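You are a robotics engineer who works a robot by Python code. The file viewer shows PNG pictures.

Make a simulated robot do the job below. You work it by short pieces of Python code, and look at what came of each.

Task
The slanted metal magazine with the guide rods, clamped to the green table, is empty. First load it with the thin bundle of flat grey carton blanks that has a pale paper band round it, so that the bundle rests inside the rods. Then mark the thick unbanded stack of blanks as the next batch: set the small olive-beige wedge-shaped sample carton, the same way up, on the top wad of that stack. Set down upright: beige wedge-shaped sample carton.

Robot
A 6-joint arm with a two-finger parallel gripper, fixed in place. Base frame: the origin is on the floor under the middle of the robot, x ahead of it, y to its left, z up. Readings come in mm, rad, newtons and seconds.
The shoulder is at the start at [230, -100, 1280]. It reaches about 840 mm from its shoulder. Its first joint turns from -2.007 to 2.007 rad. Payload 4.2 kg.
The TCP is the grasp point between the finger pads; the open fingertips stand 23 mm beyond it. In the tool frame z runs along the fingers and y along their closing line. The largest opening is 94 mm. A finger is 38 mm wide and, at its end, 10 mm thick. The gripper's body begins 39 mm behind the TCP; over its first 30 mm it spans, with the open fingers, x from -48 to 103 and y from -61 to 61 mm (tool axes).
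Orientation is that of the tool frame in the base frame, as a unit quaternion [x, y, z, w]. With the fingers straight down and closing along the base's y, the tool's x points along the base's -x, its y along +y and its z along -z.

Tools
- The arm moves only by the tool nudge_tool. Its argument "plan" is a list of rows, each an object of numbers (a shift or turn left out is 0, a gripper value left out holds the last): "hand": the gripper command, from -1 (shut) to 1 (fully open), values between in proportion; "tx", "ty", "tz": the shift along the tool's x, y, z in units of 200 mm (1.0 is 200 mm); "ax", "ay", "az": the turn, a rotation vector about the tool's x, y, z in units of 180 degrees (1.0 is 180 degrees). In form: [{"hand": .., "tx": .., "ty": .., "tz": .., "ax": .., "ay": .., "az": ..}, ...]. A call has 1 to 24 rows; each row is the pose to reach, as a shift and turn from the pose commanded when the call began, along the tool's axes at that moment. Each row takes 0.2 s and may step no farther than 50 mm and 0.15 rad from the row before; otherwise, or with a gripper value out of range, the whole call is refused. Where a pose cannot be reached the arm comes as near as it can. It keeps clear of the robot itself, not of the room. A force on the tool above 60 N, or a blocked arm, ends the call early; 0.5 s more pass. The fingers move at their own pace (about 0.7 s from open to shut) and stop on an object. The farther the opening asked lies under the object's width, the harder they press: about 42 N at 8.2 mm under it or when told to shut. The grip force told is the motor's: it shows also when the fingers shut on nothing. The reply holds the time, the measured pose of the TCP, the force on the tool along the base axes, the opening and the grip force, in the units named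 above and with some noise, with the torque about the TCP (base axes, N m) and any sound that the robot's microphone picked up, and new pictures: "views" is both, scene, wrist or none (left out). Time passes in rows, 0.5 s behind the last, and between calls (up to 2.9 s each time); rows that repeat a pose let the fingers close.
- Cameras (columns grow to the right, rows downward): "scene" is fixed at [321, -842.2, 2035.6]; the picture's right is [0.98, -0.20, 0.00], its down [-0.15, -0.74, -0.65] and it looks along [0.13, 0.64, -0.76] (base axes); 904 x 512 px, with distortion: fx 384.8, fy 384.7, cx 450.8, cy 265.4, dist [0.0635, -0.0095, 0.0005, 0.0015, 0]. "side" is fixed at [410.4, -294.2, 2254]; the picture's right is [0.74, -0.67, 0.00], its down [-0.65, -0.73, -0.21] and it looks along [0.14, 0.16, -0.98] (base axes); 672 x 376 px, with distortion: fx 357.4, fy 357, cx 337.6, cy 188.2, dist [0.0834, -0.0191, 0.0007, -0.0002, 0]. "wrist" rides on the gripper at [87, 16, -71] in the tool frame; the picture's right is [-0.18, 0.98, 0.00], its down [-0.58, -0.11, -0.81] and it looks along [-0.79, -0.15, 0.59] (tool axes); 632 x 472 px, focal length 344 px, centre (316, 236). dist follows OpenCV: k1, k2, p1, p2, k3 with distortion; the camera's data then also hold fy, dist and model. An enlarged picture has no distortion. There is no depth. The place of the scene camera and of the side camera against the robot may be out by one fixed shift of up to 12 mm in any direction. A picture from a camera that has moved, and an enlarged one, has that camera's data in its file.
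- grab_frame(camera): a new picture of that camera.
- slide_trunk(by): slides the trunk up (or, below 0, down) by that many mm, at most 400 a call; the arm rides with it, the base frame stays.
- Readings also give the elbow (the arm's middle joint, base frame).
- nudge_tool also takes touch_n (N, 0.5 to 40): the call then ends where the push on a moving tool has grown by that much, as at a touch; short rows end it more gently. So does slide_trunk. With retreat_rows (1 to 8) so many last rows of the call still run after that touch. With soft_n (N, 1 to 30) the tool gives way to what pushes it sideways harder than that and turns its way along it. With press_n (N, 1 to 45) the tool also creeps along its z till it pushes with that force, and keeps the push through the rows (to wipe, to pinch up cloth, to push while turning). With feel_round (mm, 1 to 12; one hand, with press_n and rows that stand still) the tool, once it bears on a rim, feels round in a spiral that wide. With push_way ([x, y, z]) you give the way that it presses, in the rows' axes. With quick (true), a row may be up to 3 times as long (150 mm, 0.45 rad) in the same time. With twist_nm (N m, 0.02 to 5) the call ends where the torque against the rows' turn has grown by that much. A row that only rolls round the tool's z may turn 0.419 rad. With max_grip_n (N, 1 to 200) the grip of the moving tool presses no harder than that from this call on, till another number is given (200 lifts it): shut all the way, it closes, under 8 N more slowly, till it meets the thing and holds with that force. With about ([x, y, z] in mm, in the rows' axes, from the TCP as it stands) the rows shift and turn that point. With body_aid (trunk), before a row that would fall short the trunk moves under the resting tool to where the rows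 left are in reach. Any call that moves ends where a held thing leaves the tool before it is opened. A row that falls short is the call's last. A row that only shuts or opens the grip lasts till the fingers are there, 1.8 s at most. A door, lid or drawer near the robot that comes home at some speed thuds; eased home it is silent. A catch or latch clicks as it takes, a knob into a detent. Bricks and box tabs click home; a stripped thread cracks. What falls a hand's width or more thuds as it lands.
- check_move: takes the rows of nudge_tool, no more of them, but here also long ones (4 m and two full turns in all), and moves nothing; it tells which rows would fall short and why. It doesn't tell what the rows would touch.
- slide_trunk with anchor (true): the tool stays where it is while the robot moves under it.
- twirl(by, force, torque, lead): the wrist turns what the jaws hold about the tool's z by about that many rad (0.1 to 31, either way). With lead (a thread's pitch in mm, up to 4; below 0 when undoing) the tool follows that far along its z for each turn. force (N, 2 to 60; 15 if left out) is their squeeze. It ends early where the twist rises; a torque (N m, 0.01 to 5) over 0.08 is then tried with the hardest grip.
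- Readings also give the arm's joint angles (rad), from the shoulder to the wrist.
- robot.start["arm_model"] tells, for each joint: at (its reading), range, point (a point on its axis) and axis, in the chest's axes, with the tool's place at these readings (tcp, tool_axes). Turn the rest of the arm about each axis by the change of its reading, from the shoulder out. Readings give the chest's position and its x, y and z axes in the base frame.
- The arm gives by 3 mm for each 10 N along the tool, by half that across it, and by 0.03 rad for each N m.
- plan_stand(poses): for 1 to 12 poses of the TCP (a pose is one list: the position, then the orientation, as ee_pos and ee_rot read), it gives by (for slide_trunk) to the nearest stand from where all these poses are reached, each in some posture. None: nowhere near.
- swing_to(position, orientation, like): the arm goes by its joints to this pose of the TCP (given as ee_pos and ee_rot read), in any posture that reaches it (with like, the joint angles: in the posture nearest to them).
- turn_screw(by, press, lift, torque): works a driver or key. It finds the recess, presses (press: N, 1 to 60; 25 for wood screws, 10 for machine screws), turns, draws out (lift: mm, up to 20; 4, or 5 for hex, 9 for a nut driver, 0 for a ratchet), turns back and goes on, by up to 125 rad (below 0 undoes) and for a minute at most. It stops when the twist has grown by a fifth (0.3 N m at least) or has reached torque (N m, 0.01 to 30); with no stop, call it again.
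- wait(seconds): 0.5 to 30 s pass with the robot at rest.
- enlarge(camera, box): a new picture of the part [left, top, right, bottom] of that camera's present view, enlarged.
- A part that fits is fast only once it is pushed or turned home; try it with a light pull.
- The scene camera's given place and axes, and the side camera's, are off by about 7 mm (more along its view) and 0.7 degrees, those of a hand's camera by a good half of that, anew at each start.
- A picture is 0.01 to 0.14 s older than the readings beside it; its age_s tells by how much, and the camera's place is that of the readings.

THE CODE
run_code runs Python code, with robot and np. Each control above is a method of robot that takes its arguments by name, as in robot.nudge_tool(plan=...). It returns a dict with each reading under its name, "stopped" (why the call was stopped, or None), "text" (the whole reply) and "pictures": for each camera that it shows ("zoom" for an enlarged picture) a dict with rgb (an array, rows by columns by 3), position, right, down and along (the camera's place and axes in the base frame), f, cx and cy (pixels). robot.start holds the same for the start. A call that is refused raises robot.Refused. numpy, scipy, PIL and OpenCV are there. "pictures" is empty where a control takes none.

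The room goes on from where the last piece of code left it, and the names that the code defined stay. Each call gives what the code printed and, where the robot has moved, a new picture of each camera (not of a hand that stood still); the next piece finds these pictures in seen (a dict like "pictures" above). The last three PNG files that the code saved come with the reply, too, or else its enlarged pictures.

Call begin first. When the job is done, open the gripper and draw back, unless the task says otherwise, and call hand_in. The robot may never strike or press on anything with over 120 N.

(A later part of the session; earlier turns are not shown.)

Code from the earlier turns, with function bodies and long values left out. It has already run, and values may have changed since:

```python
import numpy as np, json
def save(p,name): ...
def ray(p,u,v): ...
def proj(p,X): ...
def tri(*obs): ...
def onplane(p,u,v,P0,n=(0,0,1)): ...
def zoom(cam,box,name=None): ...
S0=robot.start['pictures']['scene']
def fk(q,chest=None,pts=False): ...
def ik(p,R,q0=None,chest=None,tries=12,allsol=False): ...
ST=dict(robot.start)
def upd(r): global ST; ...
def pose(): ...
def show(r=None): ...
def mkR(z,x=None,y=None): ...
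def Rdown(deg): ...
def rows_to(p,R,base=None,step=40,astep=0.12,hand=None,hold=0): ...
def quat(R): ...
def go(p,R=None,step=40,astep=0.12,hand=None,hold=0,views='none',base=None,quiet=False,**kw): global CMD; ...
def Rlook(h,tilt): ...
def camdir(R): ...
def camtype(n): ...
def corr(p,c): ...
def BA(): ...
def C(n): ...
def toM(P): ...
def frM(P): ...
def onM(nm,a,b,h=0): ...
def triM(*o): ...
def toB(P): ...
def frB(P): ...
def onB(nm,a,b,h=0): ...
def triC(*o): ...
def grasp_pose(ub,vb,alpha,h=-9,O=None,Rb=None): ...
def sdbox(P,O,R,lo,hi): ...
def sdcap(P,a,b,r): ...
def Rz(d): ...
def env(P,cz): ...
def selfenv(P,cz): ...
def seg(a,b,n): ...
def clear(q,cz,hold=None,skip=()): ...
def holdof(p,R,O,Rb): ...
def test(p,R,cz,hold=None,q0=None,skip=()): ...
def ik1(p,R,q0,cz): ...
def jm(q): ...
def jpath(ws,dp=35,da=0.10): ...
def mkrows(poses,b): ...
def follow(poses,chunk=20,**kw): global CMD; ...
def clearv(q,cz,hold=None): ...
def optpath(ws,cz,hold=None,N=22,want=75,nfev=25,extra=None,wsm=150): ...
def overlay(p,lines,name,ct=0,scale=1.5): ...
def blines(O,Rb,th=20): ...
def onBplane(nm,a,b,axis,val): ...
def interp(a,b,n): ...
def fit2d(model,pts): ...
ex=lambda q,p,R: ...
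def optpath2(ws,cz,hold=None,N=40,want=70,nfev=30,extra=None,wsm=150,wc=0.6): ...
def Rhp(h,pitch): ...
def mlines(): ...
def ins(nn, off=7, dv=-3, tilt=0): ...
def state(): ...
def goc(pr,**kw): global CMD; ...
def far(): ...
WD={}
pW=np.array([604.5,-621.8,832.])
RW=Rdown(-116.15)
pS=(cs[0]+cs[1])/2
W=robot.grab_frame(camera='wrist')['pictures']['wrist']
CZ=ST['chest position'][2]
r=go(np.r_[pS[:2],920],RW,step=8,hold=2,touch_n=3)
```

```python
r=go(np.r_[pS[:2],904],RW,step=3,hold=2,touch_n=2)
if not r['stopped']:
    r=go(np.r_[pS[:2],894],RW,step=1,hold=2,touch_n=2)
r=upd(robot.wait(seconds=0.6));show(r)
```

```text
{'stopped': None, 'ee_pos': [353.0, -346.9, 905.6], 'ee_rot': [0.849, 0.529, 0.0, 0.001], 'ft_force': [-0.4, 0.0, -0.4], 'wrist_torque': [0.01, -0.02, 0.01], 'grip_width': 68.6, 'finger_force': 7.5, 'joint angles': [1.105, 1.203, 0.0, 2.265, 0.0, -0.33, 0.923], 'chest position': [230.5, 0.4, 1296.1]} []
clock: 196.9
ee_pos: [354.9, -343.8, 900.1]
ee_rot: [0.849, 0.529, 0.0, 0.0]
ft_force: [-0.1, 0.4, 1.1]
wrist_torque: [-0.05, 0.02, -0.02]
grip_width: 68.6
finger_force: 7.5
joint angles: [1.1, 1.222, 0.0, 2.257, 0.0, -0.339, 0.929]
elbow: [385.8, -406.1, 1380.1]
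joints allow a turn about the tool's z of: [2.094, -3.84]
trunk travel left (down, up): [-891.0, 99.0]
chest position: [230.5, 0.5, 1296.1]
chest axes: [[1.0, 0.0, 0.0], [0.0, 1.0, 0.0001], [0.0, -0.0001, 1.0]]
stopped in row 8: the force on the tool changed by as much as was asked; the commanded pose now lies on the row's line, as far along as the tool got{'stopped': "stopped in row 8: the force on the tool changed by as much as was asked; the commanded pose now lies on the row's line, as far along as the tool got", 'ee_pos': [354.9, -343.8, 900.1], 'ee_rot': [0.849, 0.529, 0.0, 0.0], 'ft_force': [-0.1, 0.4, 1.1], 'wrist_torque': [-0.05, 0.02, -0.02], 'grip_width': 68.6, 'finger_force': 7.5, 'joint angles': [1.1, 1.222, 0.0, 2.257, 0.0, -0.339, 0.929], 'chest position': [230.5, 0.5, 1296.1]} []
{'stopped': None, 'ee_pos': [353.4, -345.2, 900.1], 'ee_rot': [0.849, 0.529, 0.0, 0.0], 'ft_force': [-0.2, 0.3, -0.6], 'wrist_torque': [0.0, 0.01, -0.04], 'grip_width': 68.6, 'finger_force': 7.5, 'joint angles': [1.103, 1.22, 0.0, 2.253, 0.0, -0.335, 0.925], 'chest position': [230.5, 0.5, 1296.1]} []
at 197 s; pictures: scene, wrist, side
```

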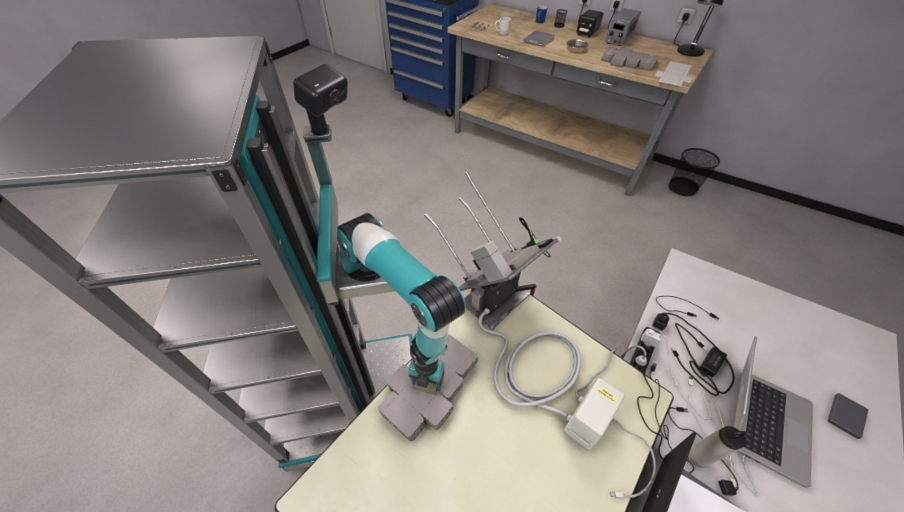

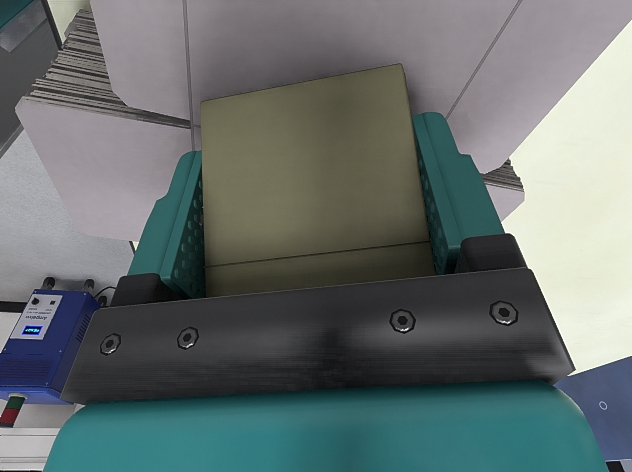

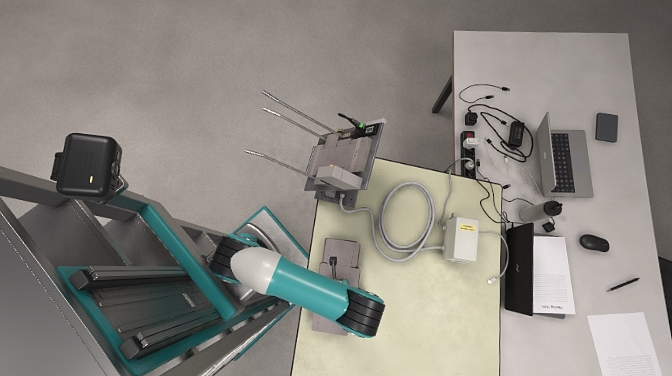

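```python
r=upd(robot.nudge_tool(plan=[{'hand':h} for h in (0.55,0.7,0.85,1,1,1)]));show(r)
CMD=None
if ST['grip_width']>88:
    r=go(pose()[0]+[0,0,85],RW,step=8,hold=1,touch_n=4)
    if not r['stopped']:
        r=go((480,-420,1080),Rdown(-160),step=25,hold=2)
        Wf=zoom('wrist',[150,0,480,280],'a.png')
        zoom('scene',[365,310,495,450],'b.png')
```

```text
{'stopped': None, 'ee_pos': [353.5, -345.6, 899.7], 'ee_rot': [0.849, 0.529, 0.0, 0.0], 'ft_force': [0.1, 0.3, 0.6], 'wrist_torque': [-0.03, -0.01, 0.03], 'grip_width': 93.8, 'finger_force': 0.0, 'joint angles': [1.103, 1.222, 0.0, 2.251, 0.0, -0.333, 0.925], 'chest position': [230.6, 0.4, 1296.1]} []
{'stopped': None, 'ee_pos': [353.6, -343.5, 985.7], 'ee_rot': [0.849, 0.529, 0.0, 0.0], 'ft_force': [-0.4, 0.4, 0.1], 'wrist_torque': [-0.04, 0.01, 0.02], 'grip_width': 93.8, 'finger_force': 0.1, 'joint angles': [1.1, 0.939, 0.0, 2.419, 0.0, -0.218, 0.929], 'chest position': [230.4, 0.6, 1296.2]} []
{'stopped': None, 'ee_pos': [480.7, -419.4, 1080.3], 'ee_rot': [0.985, 0.17, -0.002, -0.003], 'ft_force': [-0.2, -0.1, -0.2], 'wrist_torque': [-0.04, 0.0, -0.01], 'grip_width': 93.8, 'finger_force': 0.0, 'joint angles': [0.906, 0.724, 0.0, 2.042, 0.0, 0.38, 1.892], 'chest position': [230.5, 0.4, 1296.1]} []
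at 205 s; pictures: scene, wrist, side, a.png, b.png
```

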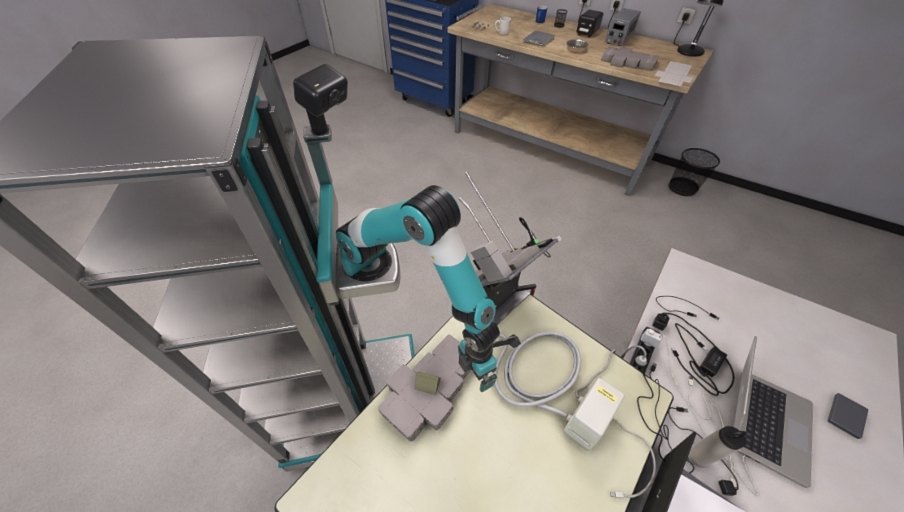

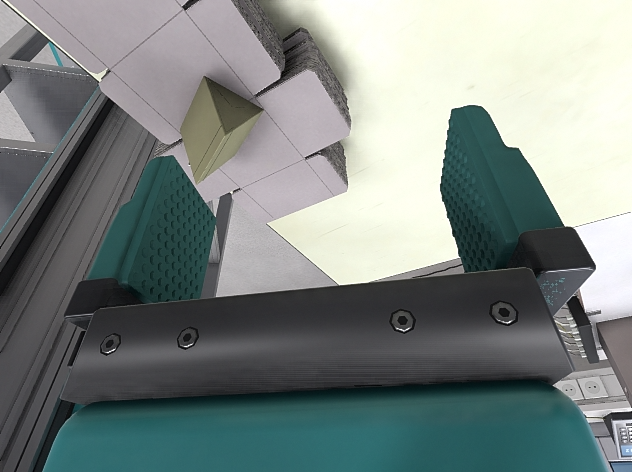

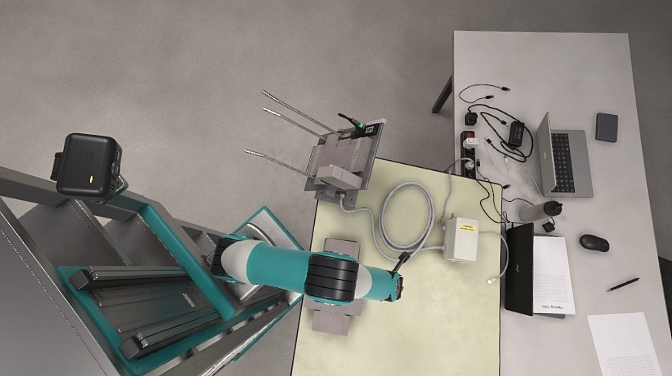

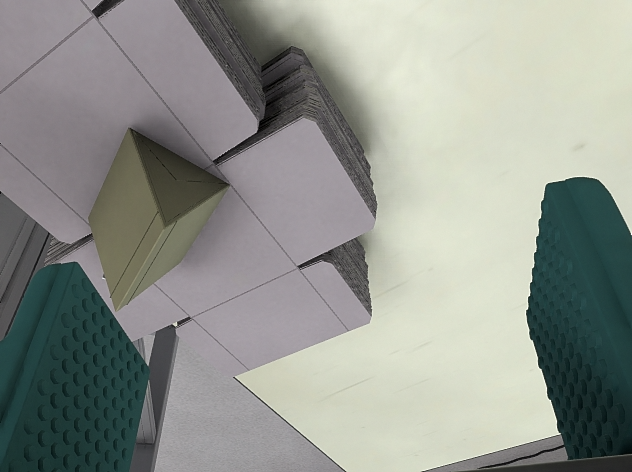

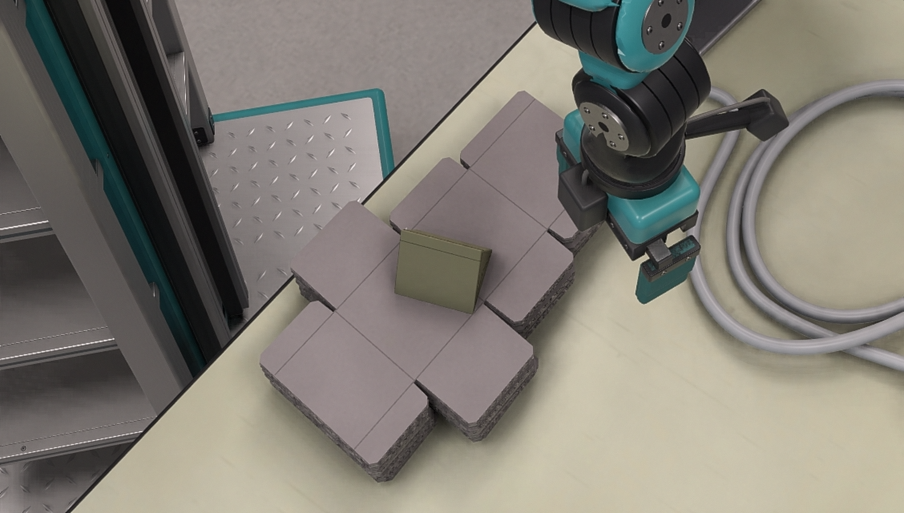

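```python
r=go((500,-420,1400),Rdown(-90),step=30,quiet=True)
r=go((500,-100,1580),Rdown(-20),step=30,quiet=True)
r=go((500,80,1580),Rdown(0),step=30,hold=1)
r=upd(robot.wait(seconds=3))
Sf=zoom('scene',[360,320,500,450],'a.png');zoom('side',[280,100,400,205],'b.png');zoom('side',[275,225,395,345],'c.png')
a=np.asarray(S0['rgb']).astype(int);b=np.asarray(robot.grab_frame(camera='scene')['pictures']['scene']['rgb']).astype(int)
print('changed px on right part of the room:',(np.abs(a-b).max(2)[280:,560:]>50).sum())
```

```text
{'stopped': None, 'ee_pos': [499.7, 78.1, 1581.5], 'ee_rot': [-0.001, 1.0, 0.0, 0.002], 'ft_force': [0.1, -1.3, 1.3], 'wrist_torque': [0.01, 0.0, 0.0], 'grip_width': 93.8, 'finger_force': 0.0, 'joint angles': [-0.588, -0.01, 0.0, 1.33, -0.003, 1.82, 0.59], 'chest position': [230.5, 0.4, 1296.1]} []
changed px on right part of the room: 0
at 215 s; pictures: scene, wrist, side, a.png, b.png, c.png
```

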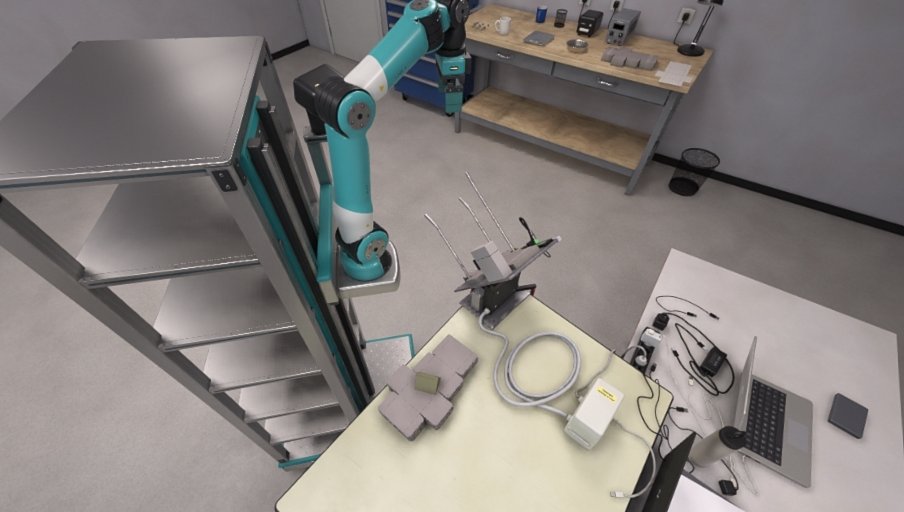

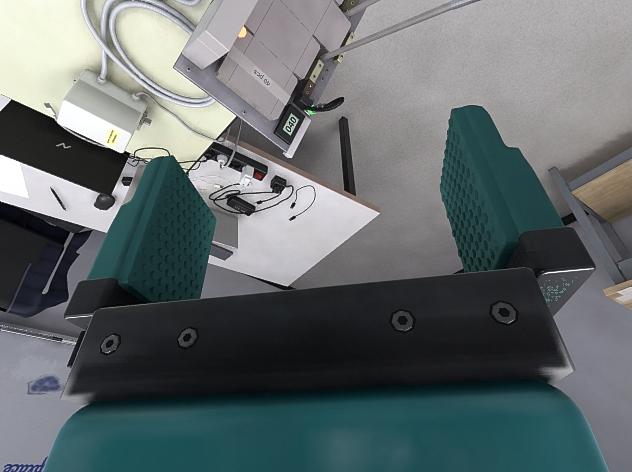

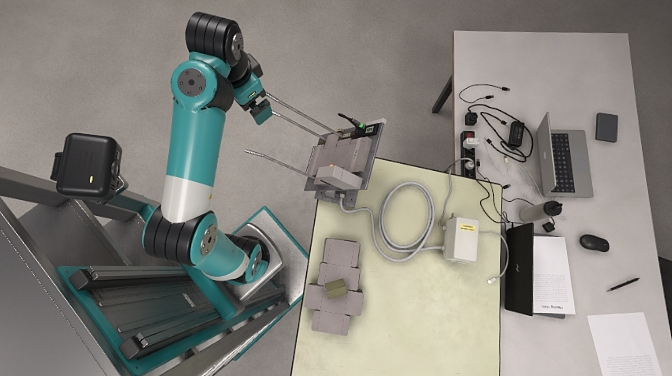

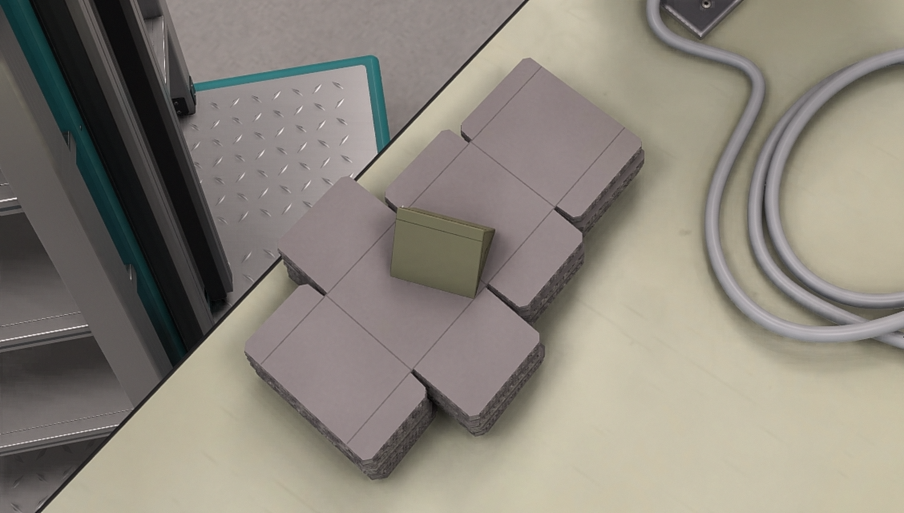

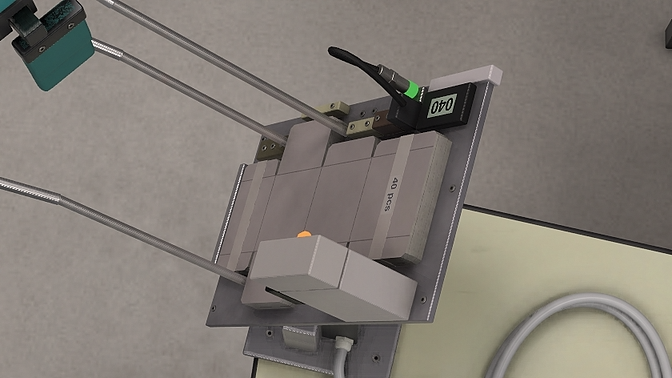

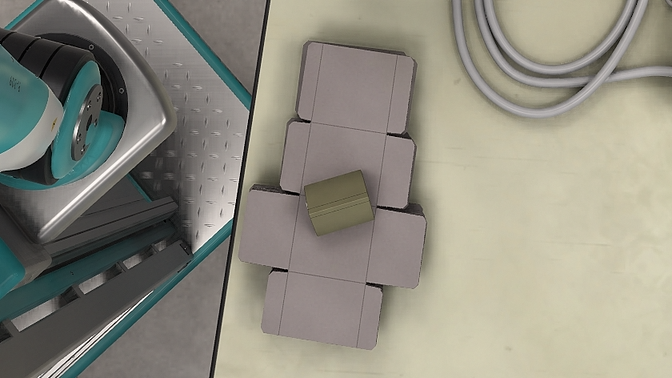

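Request:
hand_in()

```text
Handed in.
```

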